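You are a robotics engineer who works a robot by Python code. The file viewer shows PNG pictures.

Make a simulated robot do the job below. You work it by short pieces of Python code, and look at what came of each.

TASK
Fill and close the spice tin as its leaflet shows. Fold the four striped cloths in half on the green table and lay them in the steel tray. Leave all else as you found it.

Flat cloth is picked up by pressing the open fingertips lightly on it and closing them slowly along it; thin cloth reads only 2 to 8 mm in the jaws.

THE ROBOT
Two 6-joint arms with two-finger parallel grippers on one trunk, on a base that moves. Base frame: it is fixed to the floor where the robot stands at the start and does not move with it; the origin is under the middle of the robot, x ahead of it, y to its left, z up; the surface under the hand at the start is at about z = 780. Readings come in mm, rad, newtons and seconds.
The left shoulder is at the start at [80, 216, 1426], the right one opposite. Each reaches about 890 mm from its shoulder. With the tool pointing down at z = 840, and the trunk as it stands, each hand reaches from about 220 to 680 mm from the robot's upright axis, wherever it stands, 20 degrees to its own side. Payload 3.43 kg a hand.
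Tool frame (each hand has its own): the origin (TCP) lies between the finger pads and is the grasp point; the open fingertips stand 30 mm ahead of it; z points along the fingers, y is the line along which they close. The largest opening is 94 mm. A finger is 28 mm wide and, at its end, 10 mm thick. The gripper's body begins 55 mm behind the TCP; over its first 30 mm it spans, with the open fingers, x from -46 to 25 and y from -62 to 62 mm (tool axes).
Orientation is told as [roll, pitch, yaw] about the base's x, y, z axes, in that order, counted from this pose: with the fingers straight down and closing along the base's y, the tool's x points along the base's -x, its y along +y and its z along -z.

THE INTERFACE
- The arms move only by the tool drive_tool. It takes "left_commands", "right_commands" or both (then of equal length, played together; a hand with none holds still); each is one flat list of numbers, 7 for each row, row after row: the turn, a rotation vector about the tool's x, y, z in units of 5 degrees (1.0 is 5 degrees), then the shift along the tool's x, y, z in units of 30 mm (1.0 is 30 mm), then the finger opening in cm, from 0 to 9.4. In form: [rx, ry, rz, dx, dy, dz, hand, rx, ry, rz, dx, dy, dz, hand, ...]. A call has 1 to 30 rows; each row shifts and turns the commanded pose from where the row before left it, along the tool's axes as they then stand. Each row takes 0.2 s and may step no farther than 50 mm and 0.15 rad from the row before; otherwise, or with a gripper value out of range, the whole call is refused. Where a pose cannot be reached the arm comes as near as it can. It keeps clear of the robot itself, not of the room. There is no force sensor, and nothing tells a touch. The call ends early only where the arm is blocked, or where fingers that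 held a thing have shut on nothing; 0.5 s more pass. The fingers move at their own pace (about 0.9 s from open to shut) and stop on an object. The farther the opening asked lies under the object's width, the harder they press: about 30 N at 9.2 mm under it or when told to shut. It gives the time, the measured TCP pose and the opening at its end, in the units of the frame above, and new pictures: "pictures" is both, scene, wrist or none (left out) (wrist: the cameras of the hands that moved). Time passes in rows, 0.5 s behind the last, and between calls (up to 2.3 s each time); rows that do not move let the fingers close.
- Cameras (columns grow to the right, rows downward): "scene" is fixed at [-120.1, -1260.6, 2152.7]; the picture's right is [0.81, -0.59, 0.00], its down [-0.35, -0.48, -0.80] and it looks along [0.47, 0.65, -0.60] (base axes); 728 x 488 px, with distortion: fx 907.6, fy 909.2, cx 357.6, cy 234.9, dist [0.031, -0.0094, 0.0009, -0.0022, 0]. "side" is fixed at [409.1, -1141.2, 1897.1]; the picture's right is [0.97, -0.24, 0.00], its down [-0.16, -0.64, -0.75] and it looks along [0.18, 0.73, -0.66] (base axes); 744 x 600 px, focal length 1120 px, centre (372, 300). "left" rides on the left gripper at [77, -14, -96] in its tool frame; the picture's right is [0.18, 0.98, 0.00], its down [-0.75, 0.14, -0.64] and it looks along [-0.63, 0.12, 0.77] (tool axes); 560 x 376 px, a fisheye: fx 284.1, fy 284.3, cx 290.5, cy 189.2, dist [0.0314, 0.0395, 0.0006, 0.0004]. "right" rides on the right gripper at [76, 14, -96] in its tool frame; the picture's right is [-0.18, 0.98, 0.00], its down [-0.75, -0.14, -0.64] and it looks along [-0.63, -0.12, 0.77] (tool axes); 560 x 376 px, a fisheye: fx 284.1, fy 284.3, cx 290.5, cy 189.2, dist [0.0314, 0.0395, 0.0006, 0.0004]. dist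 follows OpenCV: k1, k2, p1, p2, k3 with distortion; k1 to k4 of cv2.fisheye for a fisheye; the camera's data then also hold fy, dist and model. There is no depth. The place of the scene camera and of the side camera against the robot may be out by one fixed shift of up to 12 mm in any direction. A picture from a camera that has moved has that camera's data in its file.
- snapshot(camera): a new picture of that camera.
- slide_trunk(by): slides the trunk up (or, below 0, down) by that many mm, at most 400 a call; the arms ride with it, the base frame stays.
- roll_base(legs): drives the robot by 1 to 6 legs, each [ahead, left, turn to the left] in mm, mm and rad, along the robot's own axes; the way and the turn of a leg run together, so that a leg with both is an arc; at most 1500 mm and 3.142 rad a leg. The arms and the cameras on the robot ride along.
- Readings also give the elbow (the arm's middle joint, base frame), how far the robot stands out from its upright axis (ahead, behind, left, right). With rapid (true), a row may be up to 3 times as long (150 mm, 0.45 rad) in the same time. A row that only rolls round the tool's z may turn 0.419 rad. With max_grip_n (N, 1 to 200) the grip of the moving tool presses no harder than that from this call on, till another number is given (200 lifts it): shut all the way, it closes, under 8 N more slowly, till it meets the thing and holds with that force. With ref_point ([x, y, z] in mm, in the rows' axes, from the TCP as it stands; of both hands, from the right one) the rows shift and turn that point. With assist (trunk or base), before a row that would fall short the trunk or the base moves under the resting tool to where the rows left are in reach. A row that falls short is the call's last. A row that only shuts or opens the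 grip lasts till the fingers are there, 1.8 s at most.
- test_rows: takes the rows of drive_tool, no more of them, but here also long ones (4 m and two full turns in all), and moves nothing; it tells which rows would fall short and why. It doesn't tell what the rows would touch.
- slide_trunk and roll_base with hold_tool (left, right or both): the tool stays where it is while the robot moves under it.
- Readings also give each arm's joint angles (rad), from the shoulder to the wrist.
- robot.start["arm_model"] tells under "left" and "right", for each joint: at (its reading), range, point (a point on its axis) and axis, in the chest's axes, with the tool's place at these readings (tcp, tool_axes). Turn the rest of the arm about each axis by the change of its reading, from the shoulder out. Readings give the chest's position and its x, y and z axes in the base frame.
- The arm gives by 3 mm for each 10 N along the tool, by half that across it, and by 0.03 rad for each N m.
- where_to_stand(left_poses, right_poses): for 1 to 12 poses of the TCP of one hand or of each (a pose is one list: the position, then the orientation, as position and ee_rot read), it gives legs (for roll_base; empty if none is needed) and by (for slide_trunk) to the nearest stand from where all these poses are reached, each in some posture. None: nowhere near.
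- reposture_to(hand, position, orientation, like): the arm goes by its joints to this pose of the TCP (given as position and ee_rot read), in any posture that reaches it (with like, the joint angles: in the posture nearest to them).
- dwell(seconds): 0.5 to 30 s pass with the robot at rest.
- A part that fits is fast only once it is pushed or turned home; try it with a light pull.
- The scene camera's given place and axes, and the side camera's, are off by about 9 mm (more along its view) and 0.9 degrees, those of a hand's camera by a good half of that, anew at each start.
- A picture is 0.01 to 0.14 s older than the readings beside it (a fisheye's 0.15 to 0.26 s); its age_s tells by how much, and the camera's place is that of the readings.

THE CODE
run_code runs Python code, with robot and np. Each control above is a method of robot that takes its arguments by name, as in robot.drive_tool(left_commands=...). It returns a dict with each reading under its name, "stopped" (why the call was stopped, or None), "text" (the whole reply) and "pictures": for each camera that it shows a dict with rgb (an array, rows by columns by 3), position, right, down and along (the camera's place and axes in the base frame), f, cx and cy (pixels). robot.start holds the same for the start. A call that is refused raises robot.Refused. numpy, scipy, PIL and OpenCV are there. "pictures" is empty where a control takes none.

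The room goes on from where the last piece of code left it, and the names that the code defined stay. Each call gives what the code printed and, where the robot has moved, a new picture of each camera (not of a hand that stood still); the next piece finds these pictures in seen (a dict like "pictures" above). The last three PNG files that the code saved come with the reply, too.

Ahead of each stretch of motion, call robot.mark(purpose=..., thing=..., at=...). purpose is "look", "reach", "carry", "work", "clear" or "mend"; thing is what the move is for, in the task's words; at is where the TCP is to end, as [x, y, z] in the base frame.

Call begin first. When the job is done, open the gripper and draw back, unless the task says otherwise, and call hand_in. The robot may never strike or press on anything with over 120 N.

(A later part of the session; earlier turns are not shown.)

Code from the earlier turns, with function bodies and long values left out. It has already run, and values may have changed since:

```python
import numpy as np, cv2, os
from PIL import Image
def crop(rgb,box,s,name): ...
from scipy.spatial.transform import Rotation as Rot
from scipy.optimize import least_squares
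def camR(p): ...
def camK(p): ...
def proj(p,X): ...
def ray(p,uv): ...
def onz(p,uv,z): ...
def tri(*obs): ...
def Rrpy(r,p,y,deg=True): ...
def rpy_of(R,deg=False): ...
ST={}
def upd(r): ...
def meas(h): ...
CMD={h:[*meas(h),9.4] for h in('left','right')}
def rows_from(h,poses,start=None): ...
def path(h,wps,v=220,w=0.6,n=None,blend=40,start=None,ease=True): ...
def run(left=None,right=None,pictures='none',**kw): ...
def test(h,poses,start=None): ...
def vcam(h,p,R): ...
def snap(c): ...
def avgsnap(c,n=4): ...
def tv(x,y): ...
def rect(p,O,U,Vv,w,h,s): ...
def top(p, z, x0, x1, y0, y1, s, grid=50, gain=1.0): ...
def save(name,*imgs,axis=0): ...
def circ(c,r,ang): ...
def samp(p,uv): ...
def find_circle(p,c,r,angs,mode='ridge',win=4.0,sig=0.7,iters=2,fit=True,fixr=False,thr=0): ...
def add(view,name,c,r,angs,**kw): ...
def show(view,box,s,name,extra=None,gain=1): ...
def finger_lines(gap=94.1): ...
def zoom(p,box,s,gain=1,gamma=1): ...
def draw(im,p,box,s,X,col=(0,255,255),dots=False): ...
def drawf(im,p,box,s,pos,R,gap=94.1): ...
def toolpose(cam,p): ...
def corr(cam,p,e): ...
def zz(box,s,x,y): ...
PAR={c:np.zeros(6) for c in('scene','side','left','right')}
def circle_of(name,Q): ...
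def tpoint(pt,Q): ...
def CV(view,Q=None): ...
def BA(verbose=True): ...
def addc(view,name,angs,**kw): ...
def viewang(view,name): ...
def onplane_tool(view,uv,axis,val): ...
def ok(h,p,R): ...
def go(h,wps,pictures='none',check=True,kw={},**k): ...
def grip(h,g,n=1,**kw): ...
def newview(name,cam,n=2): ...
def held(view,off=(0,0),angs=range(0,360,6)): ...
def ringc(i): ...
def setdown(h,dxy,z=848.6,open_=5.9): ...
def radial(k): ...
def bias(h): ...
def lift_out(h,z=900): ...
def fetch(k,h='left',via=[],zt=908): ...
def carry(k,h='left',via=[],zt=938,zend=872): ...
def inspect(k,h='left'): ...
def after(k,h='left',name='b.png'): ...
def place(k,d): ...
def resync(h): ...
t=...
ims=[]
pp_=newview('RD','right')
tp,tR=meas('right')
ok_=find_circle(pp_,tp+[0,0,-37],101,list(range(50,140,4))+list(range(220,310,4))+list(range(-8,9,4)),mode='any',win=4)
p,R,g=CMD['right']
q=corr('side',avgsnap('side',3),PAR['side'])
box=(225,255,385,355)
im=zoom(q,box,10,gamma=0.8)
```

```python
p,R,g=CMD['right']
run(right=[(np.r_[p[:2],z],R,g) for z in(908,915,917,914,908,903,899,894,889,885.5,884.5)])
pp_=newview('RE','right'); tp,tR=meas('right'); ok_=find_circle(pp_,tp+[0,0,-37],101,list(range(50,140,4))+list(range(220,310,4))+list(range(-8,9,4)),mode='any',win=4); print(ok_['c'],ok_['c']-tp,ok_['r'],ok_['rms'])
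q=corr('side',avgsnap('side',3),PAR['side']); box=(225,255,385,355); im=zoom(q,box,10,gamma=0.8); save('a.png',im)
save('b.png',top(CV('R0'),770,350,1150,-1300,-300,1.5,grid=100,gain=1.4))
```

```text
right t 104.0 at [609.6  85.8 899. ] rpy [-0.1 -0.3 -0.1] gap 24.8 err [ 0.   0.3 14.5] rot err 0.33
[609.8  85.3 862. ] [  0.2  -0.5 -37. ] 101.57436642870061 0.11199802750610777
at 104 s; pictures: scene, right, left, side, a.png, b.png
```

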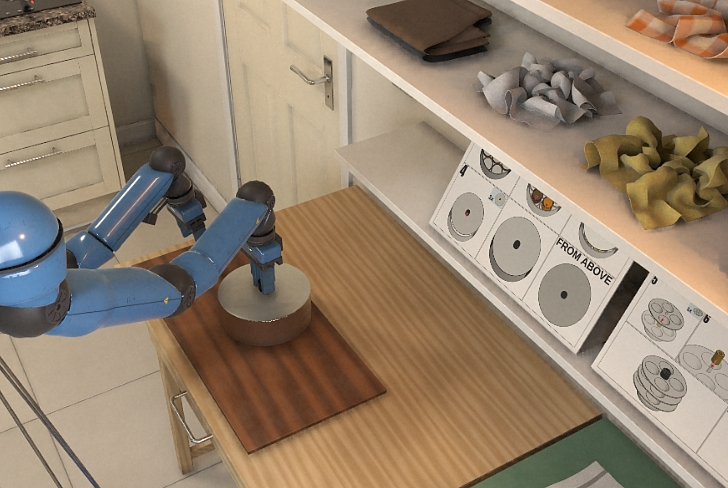

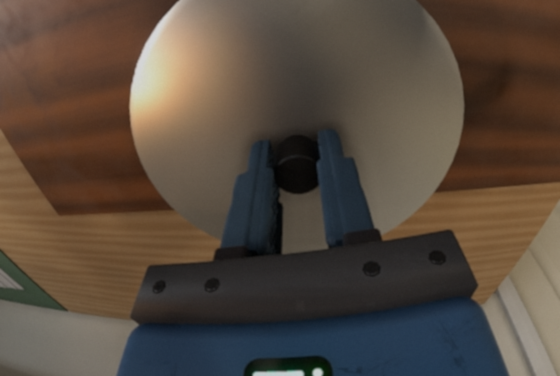

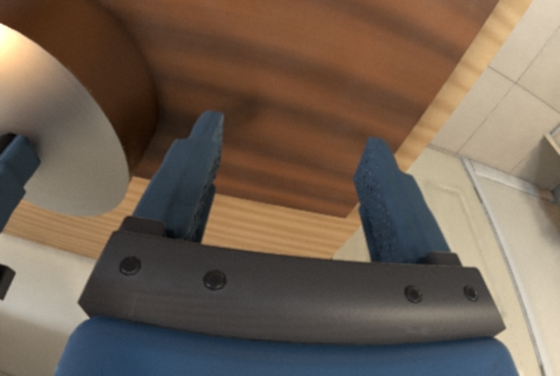

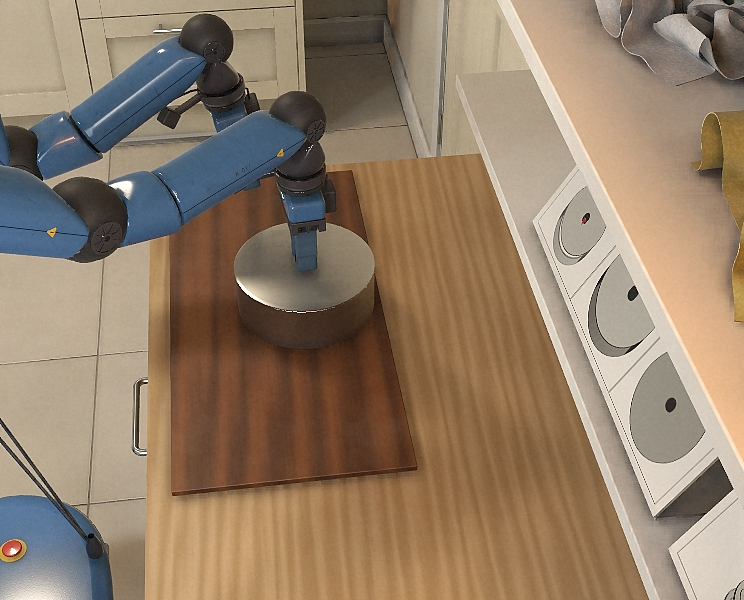

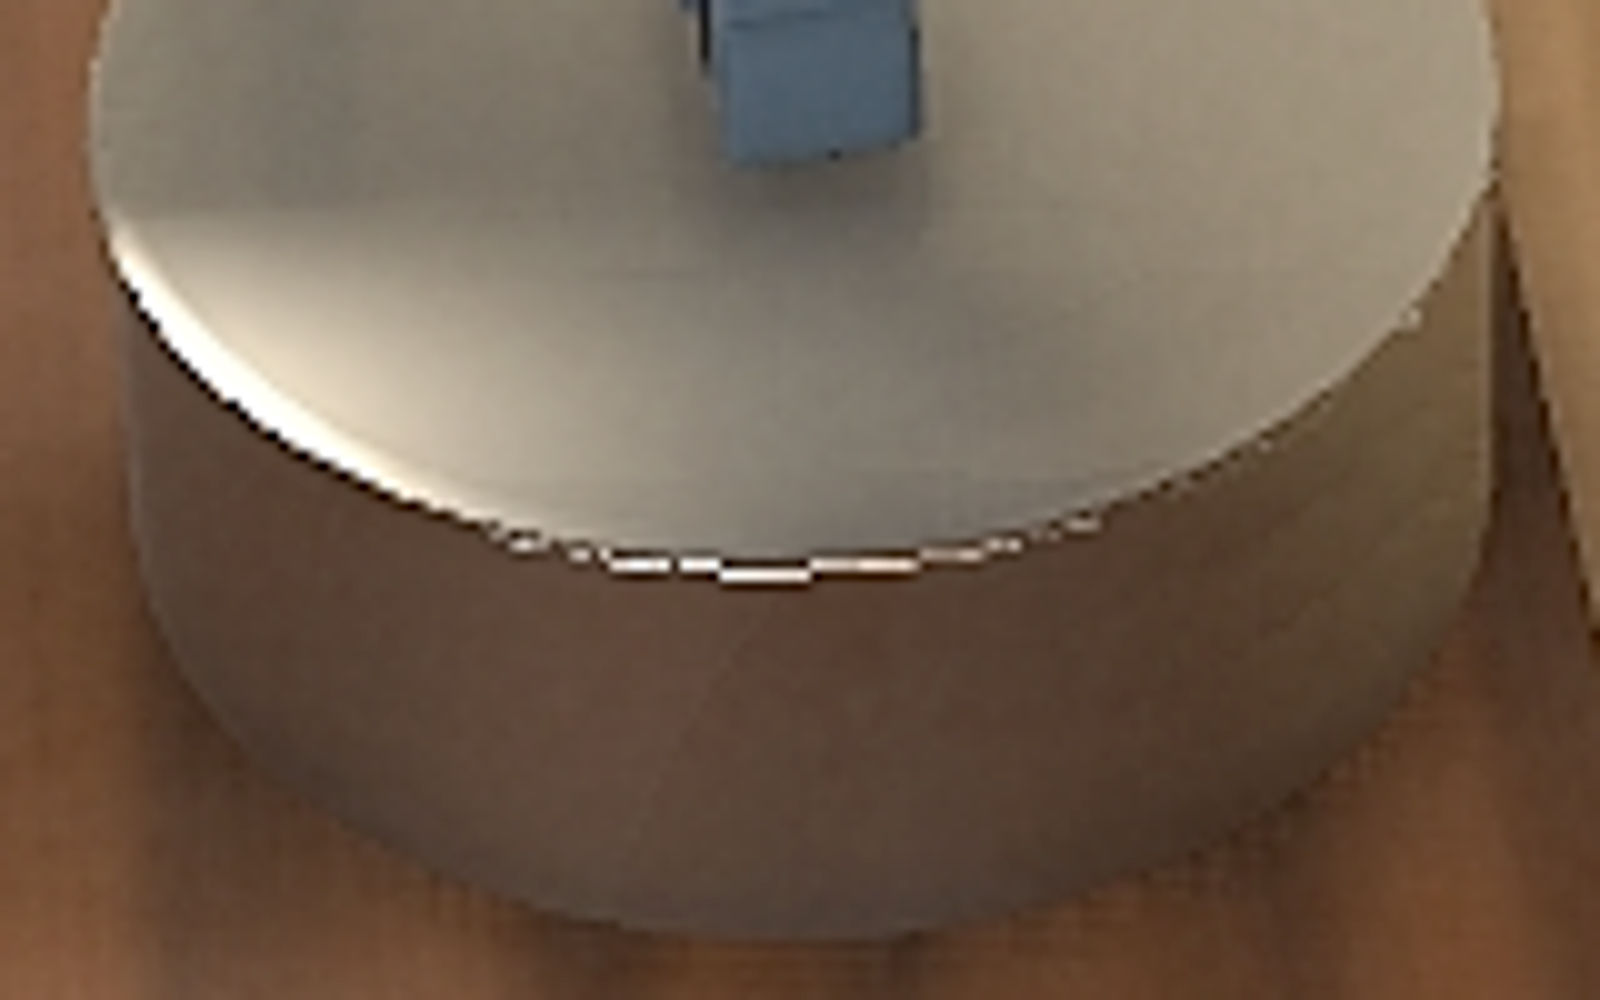

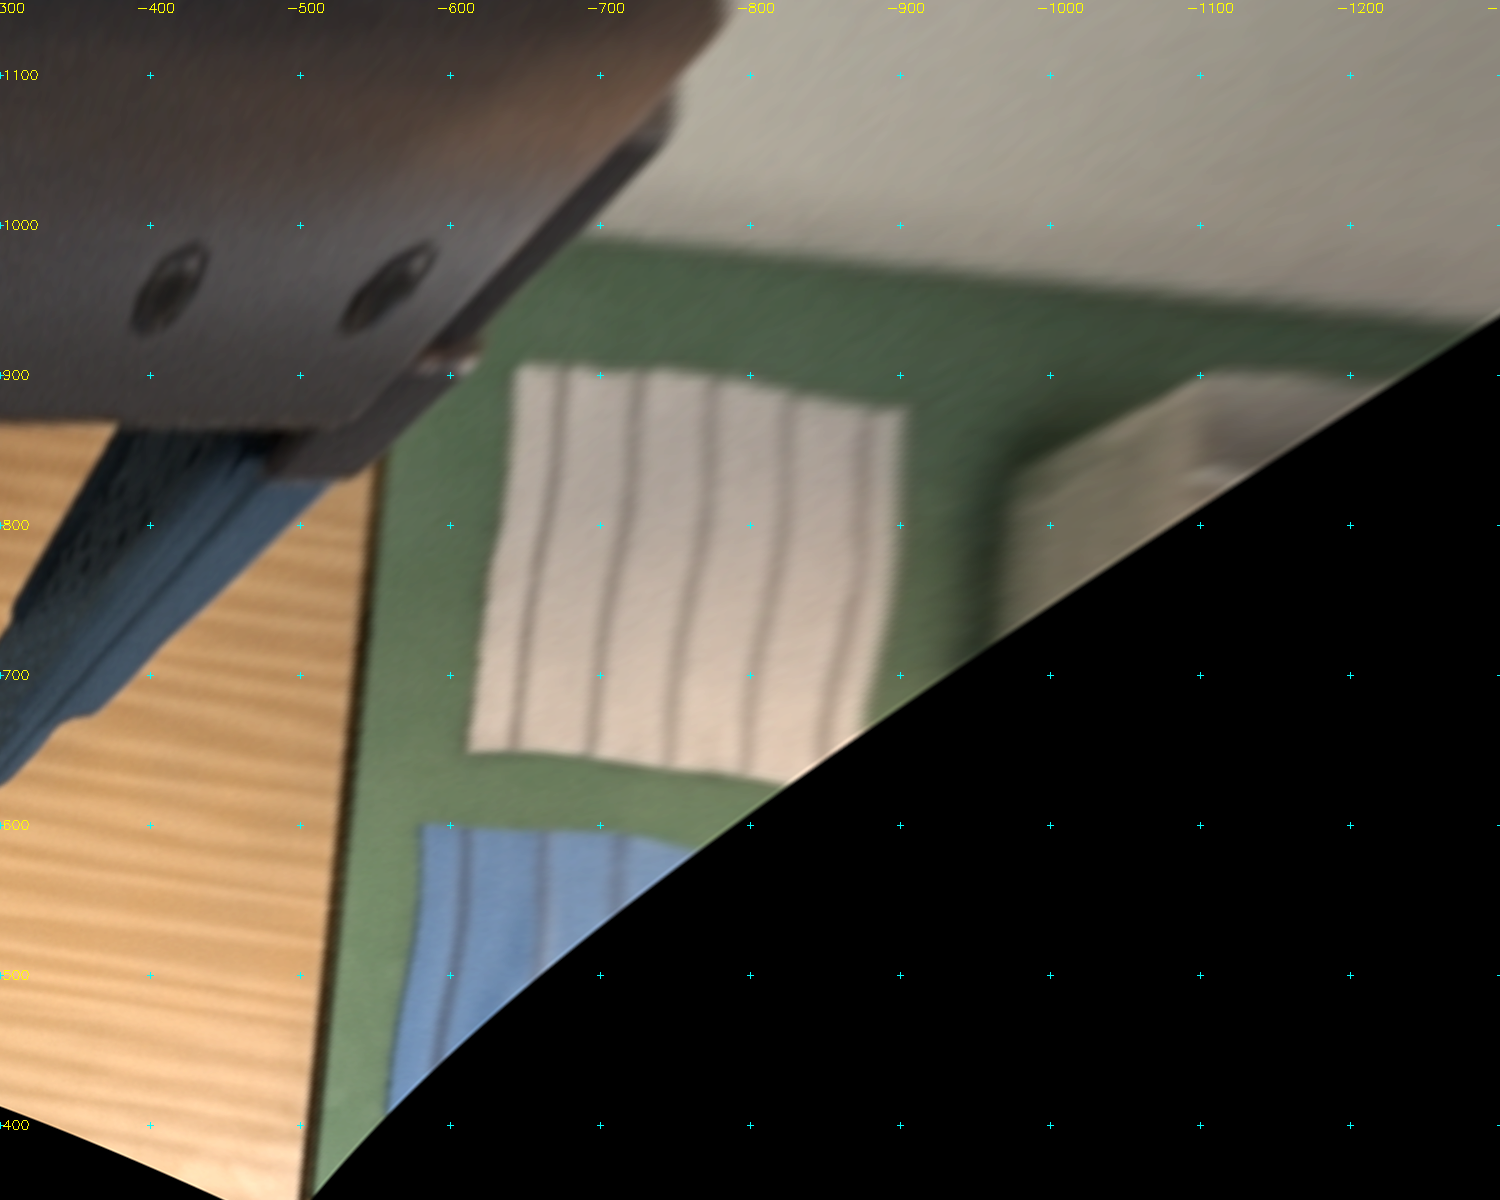

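```python
p,R,g=CMD['right']
robot.mark(purpose='clear',thing='steel lid of the spice tin',at=[605.,60.,940.])
run(right=[(np.r_[p[:2],z],R,g) for z in(891,896,898.6)]+[(np.r_[p[:2],898.8],R,4.2)]*3)
pv=np.array([420,-470,1090.]);Rv=Rrpy(0,-40,-72)
c=vcam('right',pv,Rv); print(c['position'],proj(c,[(600,-1100,770),(900,-1700,770),(250,-1700,770),(900,-650,770),(0,-900,0),(-200,-1400,0),(450,-700,770)]))
robot.mark(purpose='look',thing='green table with the striped cloths',at=pv.tolist())
go('right',[(np.r_[p[:2],935],None,None),([560,-120,975],Rrpy(0,-16,-25),6.5),(pv,Rv,8.0)],v=220,w=0.62,blend=18)
p=newview('G1','right',3)
Image.fromarray(p['rgb']).rotate(180).resize((1680,1128),Image.BICUBIC).save('a.png')
save('b.png',top(p,770,100,1100,-1900,-400,1.1,grid=100,gain=1.3))
```

```text
right t 105.7 at [609.   85.6 898.7] rpy [-0.1 -0.2 -0.1] gap 41.9 err [-0.6  0.1 -0.1] rot err 0.24
[ 397.3 -351.9 1114.1] [[300.9 120.7]
 [333.4 168.7]
 [204.9 178.4]
 [488.9  31.7]
 [115.8 -79.6]
 [109.   21.3]
 [260.5  21.1]]
NOT MOVED: right hand would fall short: row 7, 8, 9, 10 (row 7: joint 5 at its end (1 is at the shoulder); short by 32.0 mm and 0.07 rad; the last pose is in reach with the trunk moved by 50.0 mm; with assist the robot looks for a place from which the rows are in reach)
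at 106 s; pictures: scene, right, side, a.png, b.png
```

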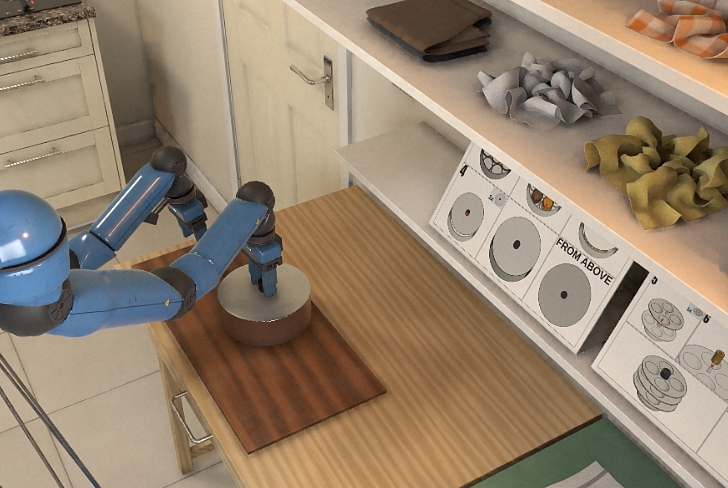

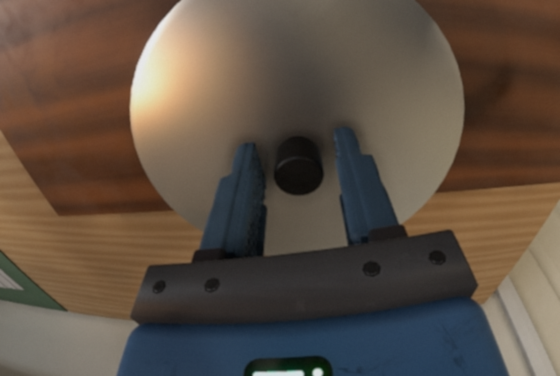

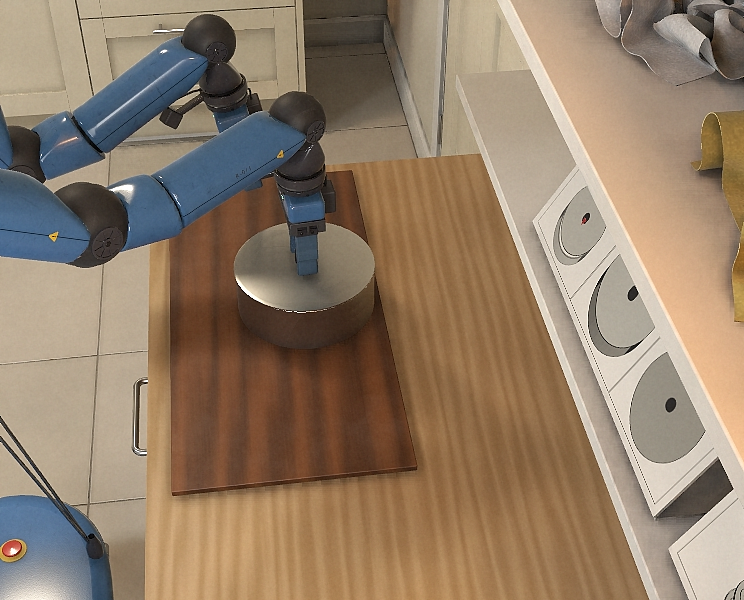

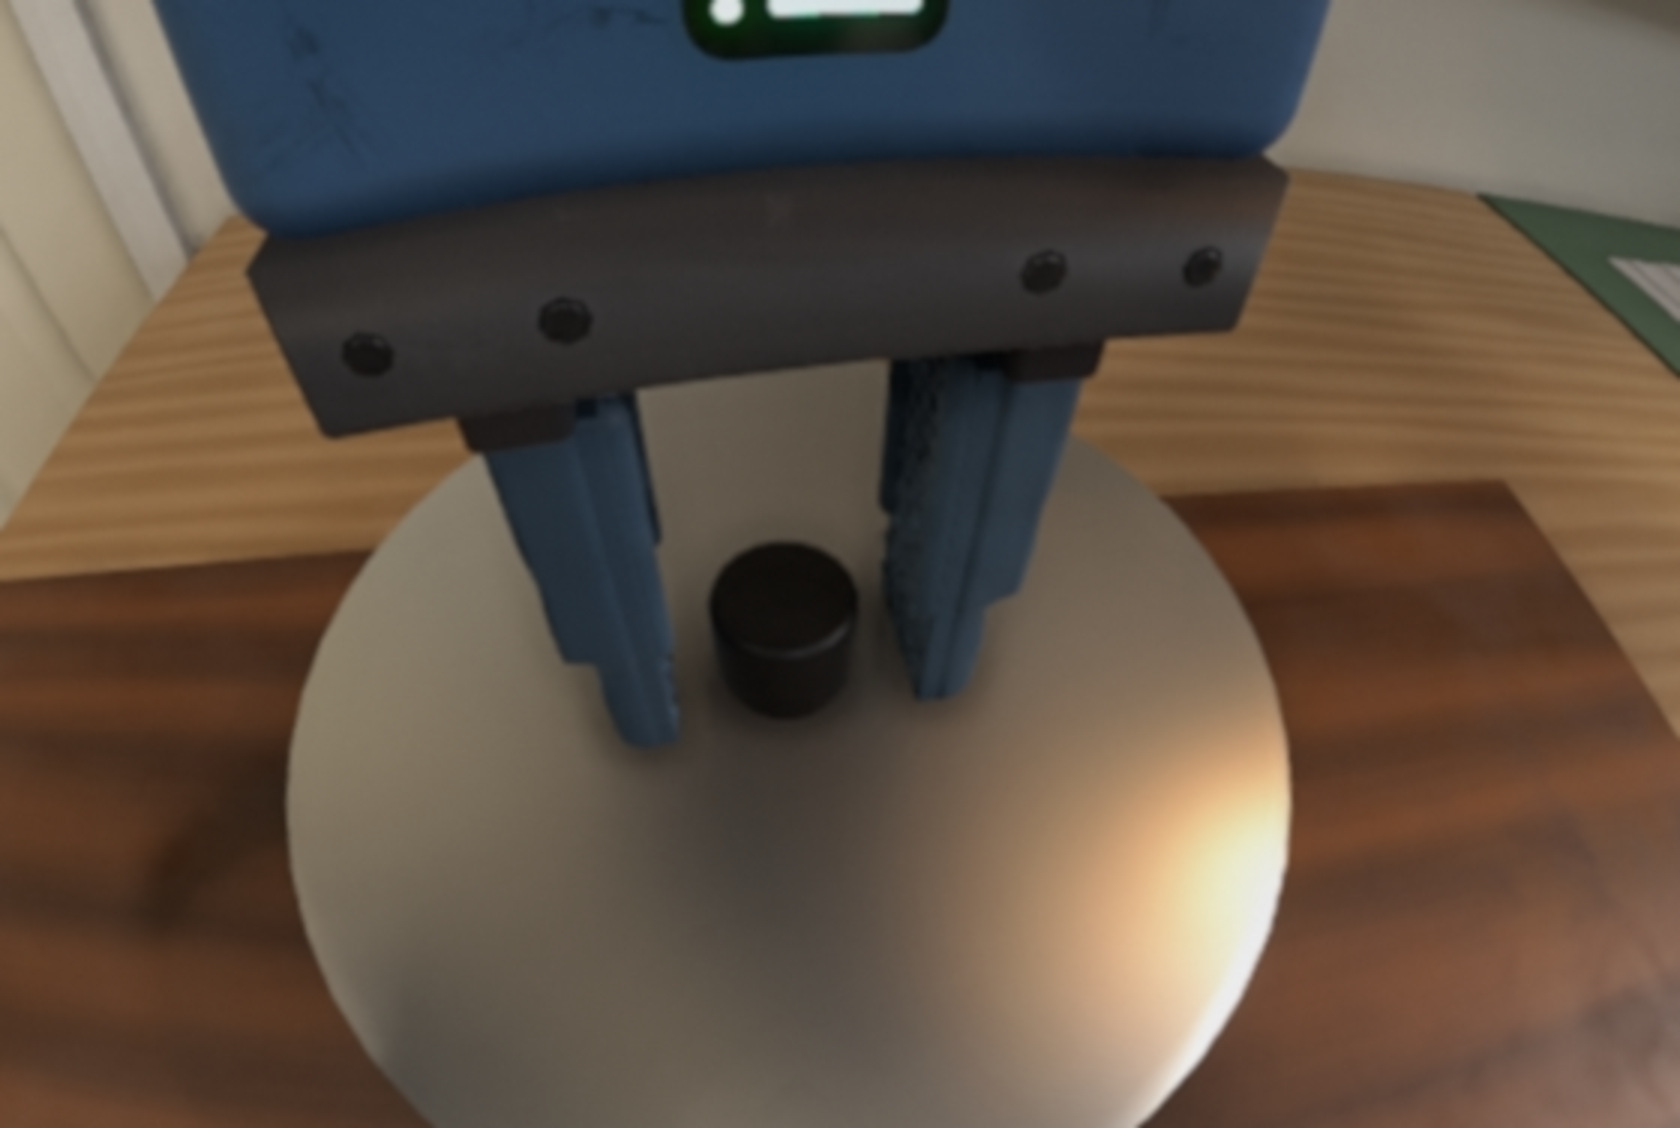

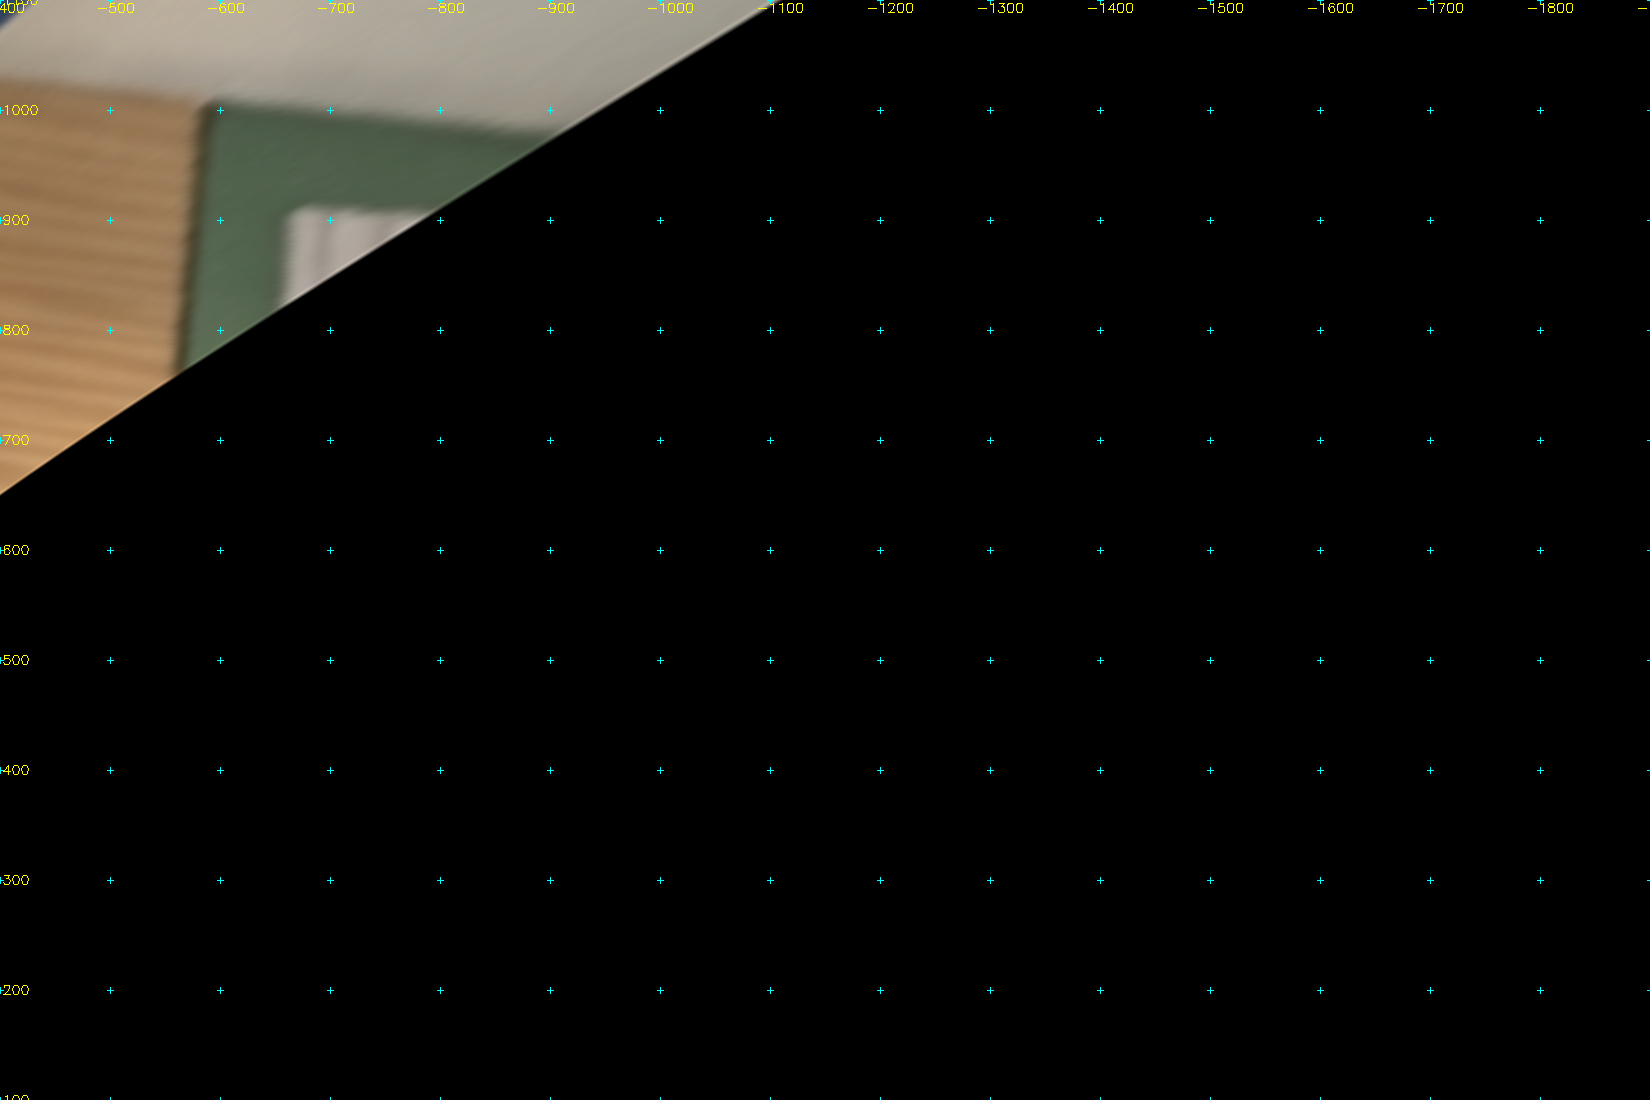

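```python
AM=robot.start['arm_model']
def fk(h,q):
    m=AM[h]; R=np.eye(3); t=np.zeros(3); pts=[]
    for i in range(7):
        a=np.array(m['axis'][i]); pt=np.array(m['point'][i]); pts.append(R@pt+t)
        if np.linalg.norm(a)<0.5: continue
        Ri=Rot.from_rotvec(a/np.linalg.norm(a)*(q[i]-m['at'][i])).as_matrix()
        t=R@(pt-Ri@pt)+t; R=R@Ri
    return R@np.array(m['tcp'])+t,R@np.array(m['tool_axes']).T,pts
def chest(): return np.array(ST['chest position']),np.array(ST['chest axes']).T
def ik(h,p,R,q0=None,ch=None):
    cp,cR=ch or chest(); pl=cR.T@(np.array(p,float)-cp); Rl=cR.T@R; rg=np.array(AM[h]['range']); idx=[0,1,3,4,5,6]
    q=np.array(ST[h+'_joint angles'] if q0 is None else q0,float)
    def f(x):
        q[idx]=x; a,B,_=fk(h,q); return np.r_[a-pl,200*Rot.from_matrix(B.T@Rl).as_rotvec()]
    s=least_squares(f,np.clip(q[idx],rg[idx,0]+1e-3,rg[idx,1]-1e-3),bounds=(rg[idx,0],rg[idx,1]),max_nfev=40); q[idx]=s.x
    return q.copy(),np.linalg.norm(s.fun),[cR@x+cp for x in fk(h,q)[2]]
for hh in('left','right'):
    a,B,_=fk(hh,ST[hh+'_joint angles']); cp,cR=chest(); print(cR@a+cp-meas(hh)[0])
pv=np.array([420,-470,1120.]);Rv=Rrpy(0,-40,-72)
st=[CMD['right'][0]+[0,0,100],CMD['right'][1],4.2]
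pp=path('right',[([560,-150,1040],Rrpy(0,-18,-20),6.5),(pv,Rv,8.0)],v=220,w=0.62,blend=60,start=st)
ch=(chest()[0]+[0,0,100],chest()[1]); q=None
for a,B,_ in pp:
    q,e,_=ik('right',a,B,q,ch); print(np.round(q,2).tolist(),round(e,1))
```

```text
[0.2 0.2 0.8]
[ 0.3 -0.2  0.9]
[-0.5, 0.74, 0.0, 1.01, -0.02, -1.74, 0.52] 0.0
[-0.45, 0.63, 0.0, 1.24, -0.05, -1.81, 0.53] 0.0
[-0.41, 0.54, 0.0, 1.42, -0.08, -1.85, 0.53] 0.0
[-0.36, 0.46, 0.0, 1.57, -0.12, -1.88, 0.52] 0.0
[-0.3, 0.39, 0.0, 1.7, -0.14, -1.89, 0.5] 0.0
[-0.24, 0.33, 0.0, 1.81, -0.16, -1.89, 0.49] 0.0
[-0.18, 0.27, 0.0, 1.91, -0.2, -1.9, 0.49] 0.0
[-0.13, 0.23, 0.0, 1.99, -0.26, -1.92, 0.51] 0.0
[-0.07, 0.19, 0.0, 2.07, -0.31, -1.93, 0.52] 0.0
[-0.0, 0.16, 0.0, 2.13, -0.36, -1.93, 0.53] 0.0
[0.07, 0.14, 0.0, 2.18, -0.4, -1.93, 0.53] 0.0
[0.14, 0.12, 0.0, 2.22, -0.44, -1.91, 0.54] 0.0
[0.23, 0.11, 0.0, 2.25, -0.47, -1.9, 0.54] 0.0
[0.31, 0.11, 0.0, 2.26, -0.5, -1.87, 0.55] 0.0
[0.38, 0.12, 0.0, 2.27, -0.52, -1.85, 0.56] 0.0
[0.41, 0.13, 0.0, 2.26, -0.52, -1.84, 0.56] 0.0
at 106 s; pictures: none, as the robot has not moved
```

```python
robot.mark(purpose='clear',thing='steel lid of the spice tin',at=[609.,85.,999.])
r=robot.slide_trunk(by=100); upd(r); resync('left'); resync('right'); print(ST['chest position'])
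robot.mark(purpose='look',thing='green table with the striped cloths',at=pv.tolist())
r=go('right',[([560,-150,1040],Rrpy(0,-18,-20),6.5),(pv,Rv,8.0)],v=220,w=0.62,blend=60)
if r:
    p=newview('G1','right',3)
    Image.fromarray(p['rgb']).rotate(180).resize((1680,1128),Image.BICUBIC).save('a.png')
    save('b.png',top(p,770,100,1100,-1900,-400,1.1,grid=100,gain=1.3))
```

```text
[0.7, 0.2, 1425.7]
right t 111.1 at [ 422.1 -472.  1120.5] rpy [ -0.2 -39.7 -71.6] gap 78.5 err [ 2.1 -2.   0.5] rot err 0.42
at 111 s; pictures: scene, right, left, side, a.png, b.png
```

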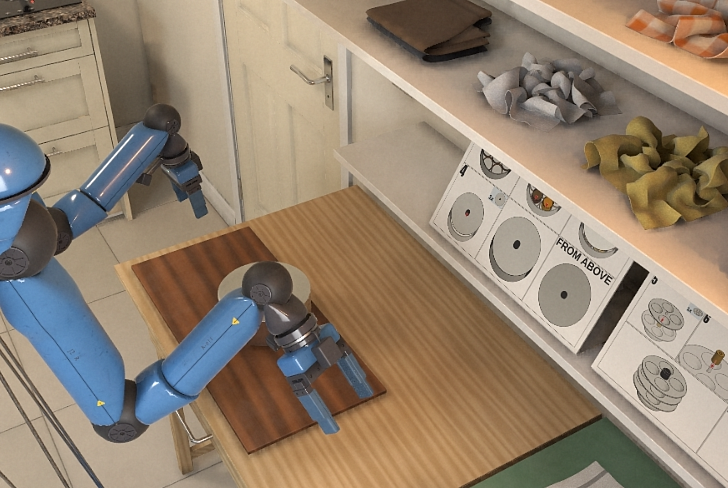

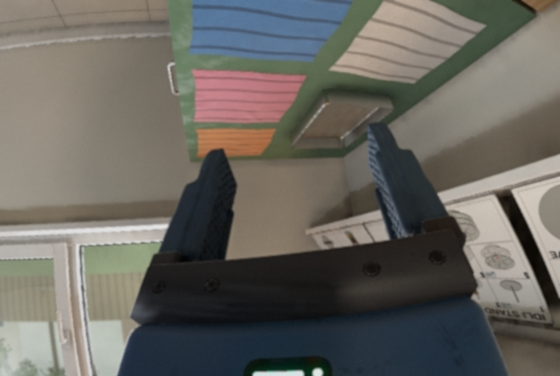

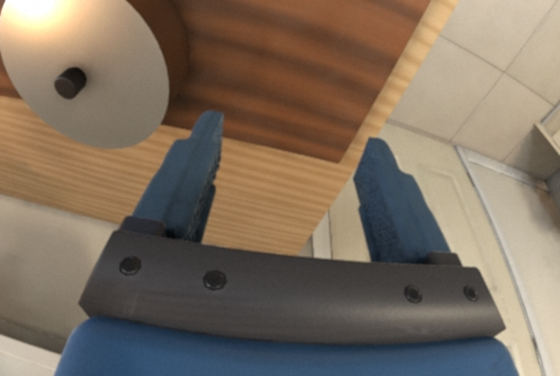

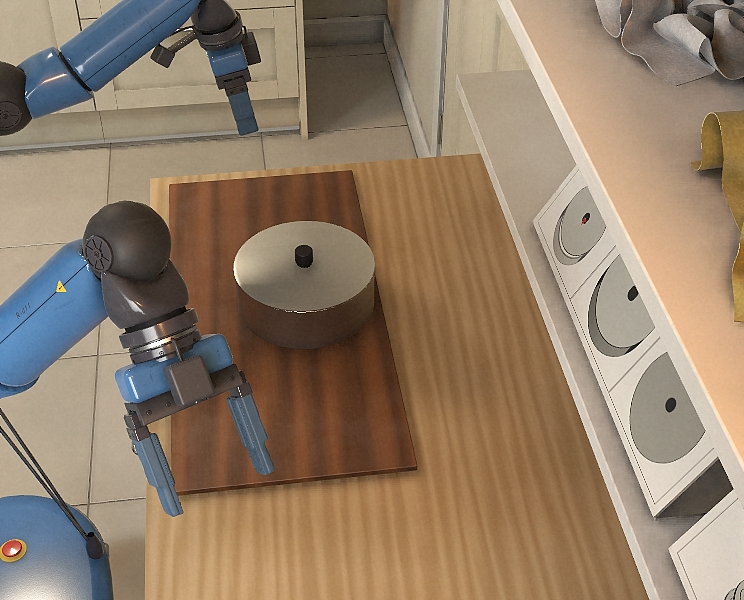

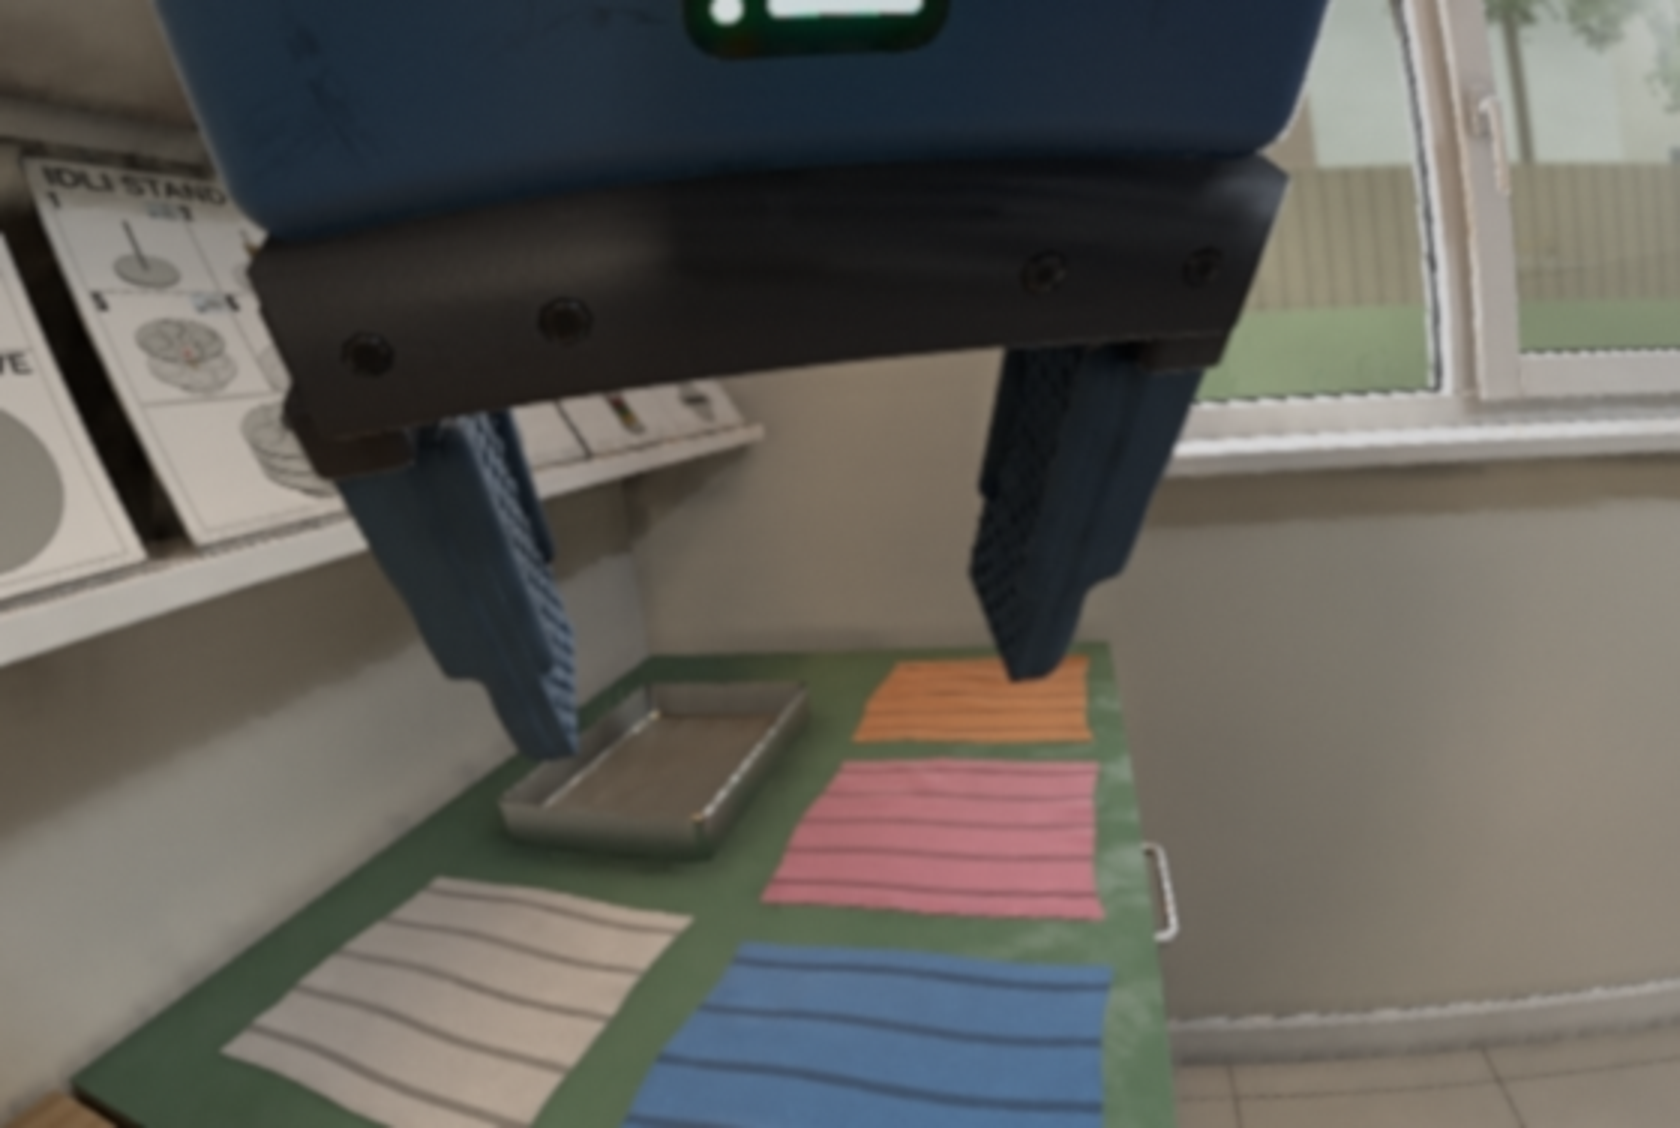

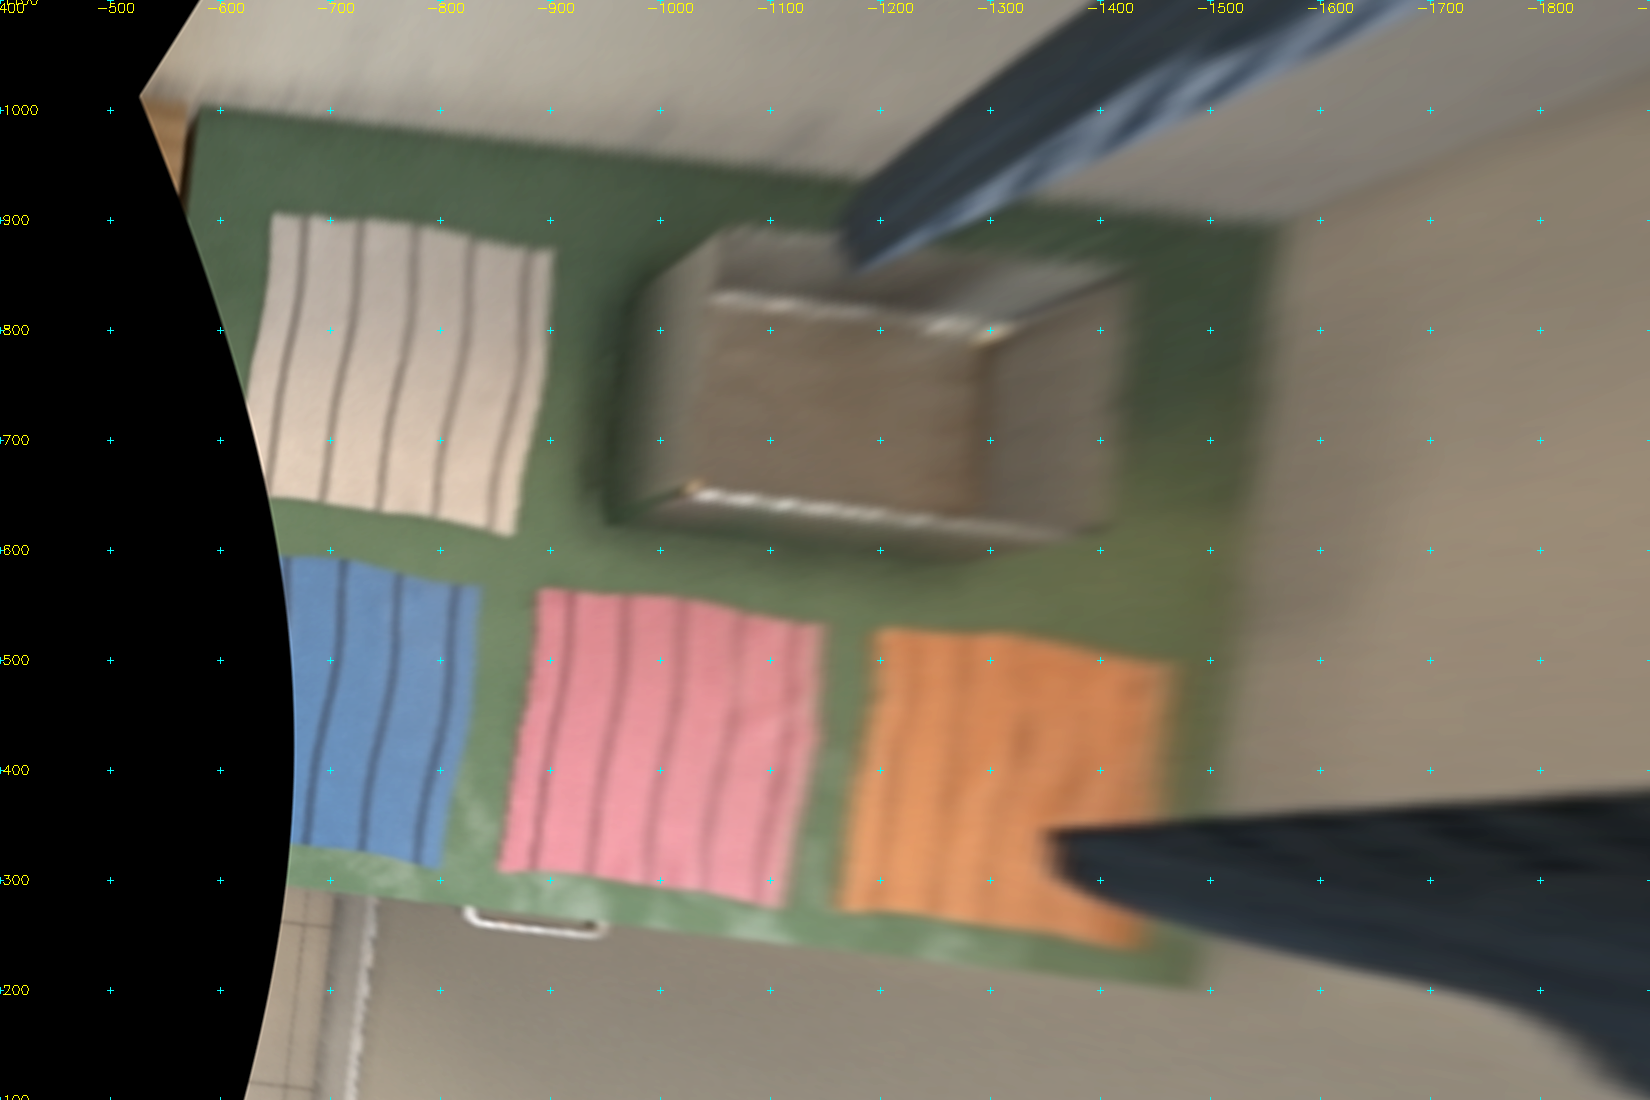

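```python
G1=CV('G1'); S2=corr('scene',avgsnap('scene',3),PAR['scene']); D2=corr('side',avgsnap('side',3),PAR['side']); R0c=CV('R0')
TH=np.radians(-5.88); EU=np.array([np.cos(TH),np.sin(TH),0]); EV=np.array([-np.sin(TH),np.cos(TH),0]); EZ=np.array([0,0,1.])
MW=np.array([EU,EV,EZ])
def toU(X): return np.asarray(X,float)@MW.T
def W(u,v=None,z=None): return (np.asarray(u,float) if v is None else np.array([u,v,z],float))@MW
def triU(*o): X,e=tri(*o); return toU(X),e
print('white far left',triU((G1,tv(221,1051)),(S2,(595.5,461)),(R0c,zz((0,0),2.5,299,689))))
print('white far right',triU((G1,tv(437,877)),(R0c,zz((0,0),2.5,126,676))))
print('green far left',triU((G1,tv(72,1083)),(S2,(604,417.5))))
print('shelf end',triU((S2,(335,150)),(D2,(457,74))), 'leaflet foot',toU(PAR['br']))
for z in(1090,1100,1113): print(z,toU(onz(S2,[(335,151),(450,250),(576,358),(700,466)],z))[:,0],toU(onz(D2,[(457,75),(650,520)],z))[:,0])
# shelf front face in G1: intersect with planes u=const
def onu(p,uv,u):
    d=toU(ray(p,uv)); o=toU(p['position']); return o+d*((u-o[0])/d[:,0])[:,None]
for u in(825,835,845): print(u,onu(G1,[tv(0,612),tv(0,665),tv(300,527),tv(330,553),tv(762,425),tv(762,438)],u).round(0).tolist())
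print('wall foot',toU(onz(G1,[tv(1180,1065),tv(1670,1020)],0)))
print('handle',toU(onz(G1,[tv(1160,848),tv(1175,932)],730)),toU(onz(D2,[(135,382),(136,450)],730)))
print('handle wood',triU((S2,(171,401)),(D2,(135,382))))
save('a.png',zoom(S2,(0,280,300,488),5,gamma=0.8)); save('b.png',zoom(D2,(0,360,200,600),4.5,gamma=0.8))
def topU(p,z,u0,u1,v0,v1,s,grid=50,gain=1.0):
    img=rect(p,W(u1,v1,z),-EV,-EU,v1-v0,u1-u0,s); img=np.ascontiguousarray(np.clip(img*float(gain),0,255).astype(np.uint8))
    if grid:
        for x in range(int(np.ceil(u0/grid))*grid,int(u1)+1,grid):
            for y in range(int(np.ceil(v0/grid))*grid,int(v1)+1,grid): cv2.drawMarker(img,(int((v1-y)*s),int((u1-x)*s)),(0,255,255),cv2.MARKER_CROSS,7,1)
            cv2.putText(img,str(x),(2,int((u1-x)*s)+4),0,0.45,(255,255,0),1)
        for y in range(int(np.ceil(v0/grid))*grid,int(v1)+1,grid): cv2.putText(img,str(y),(int((v1-y)*s)-22,12),0,0.45,(255,255,0),1)
    return img
save('c.png',topU(G1,780,300,1100,-1500,-450,1.6,gain=1.3))
```

```text
white far left (array([ 948.3, -538. ,  782.6]), [array([ 1.8, -1.6]), array([0.4, 1.3]), array([-1.4,  0.6])])
white far right (array([ 970.7, -816. ,  764.3]), [array([0.3, 0.3]), array([-0. , -0.4])])
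green far left (array([1033. , -467.5,  784.7]), [array([1.3, 0.6]), array([-0.3,  1.5])])
shelf end (array([ 820. ,  212.6, 1113.5]), [array([ 0. , -0.5]), array([-0.2,  0.8])]) leaflet foot [ 844.6 -535.4 1113.1]
1090 [835.2 846.4 856.2 861.2] [829.3 849.1]
1100 [827.4 838.5 848.2 853.2] [825.4 845. ]
1113 [817.3 828.2 837.8 842.8] [820.4 839.7]
825 [[825.0, -457.0, 1111.0], [825.0, -451.0, 1090.0], [825.0, -638.0, 1113.0], [825.0, -657.0, 1094.0], [825.0, -1486.0, 1110.0], [825.0, -1479.0, 1092.0]]
835 [[835.0, -461.0, 1111.0], [835.0, -455.0, 1089.0], [835.0, -646.0, 1113.0], [835.0, -666.0, 1093.0], [835.0, -1515.0, 1109.0], [835.0, -1508.0, 1090.0]]
845 [[845.0, -465.0, 1110.0], [845.0, -459.0, 1087.0], [845.0, -654.0, 1112.0], [845.0, -675.0, 1092.0], [845.0, -1545.0, 1109.0], [845.0, -1538.0, 1089.0]]
wall foot [[  211.4 -1437.4     0. ]
 [ -706.4 -1438.8     0. ]]
handle [[ 335.6 -976.6  730. ]
 [ 336.7 -852.3  730. ]] [[341.1  72.4 730. ]
 [344.7 -57.3 730. ]]
handle wood (array([338.4,  87.1, 712.7]), [array([-0.2, -0.9]), array([-0. ,  1.3])])
at 111 s; pictures: a.png, b.png, c.png
```

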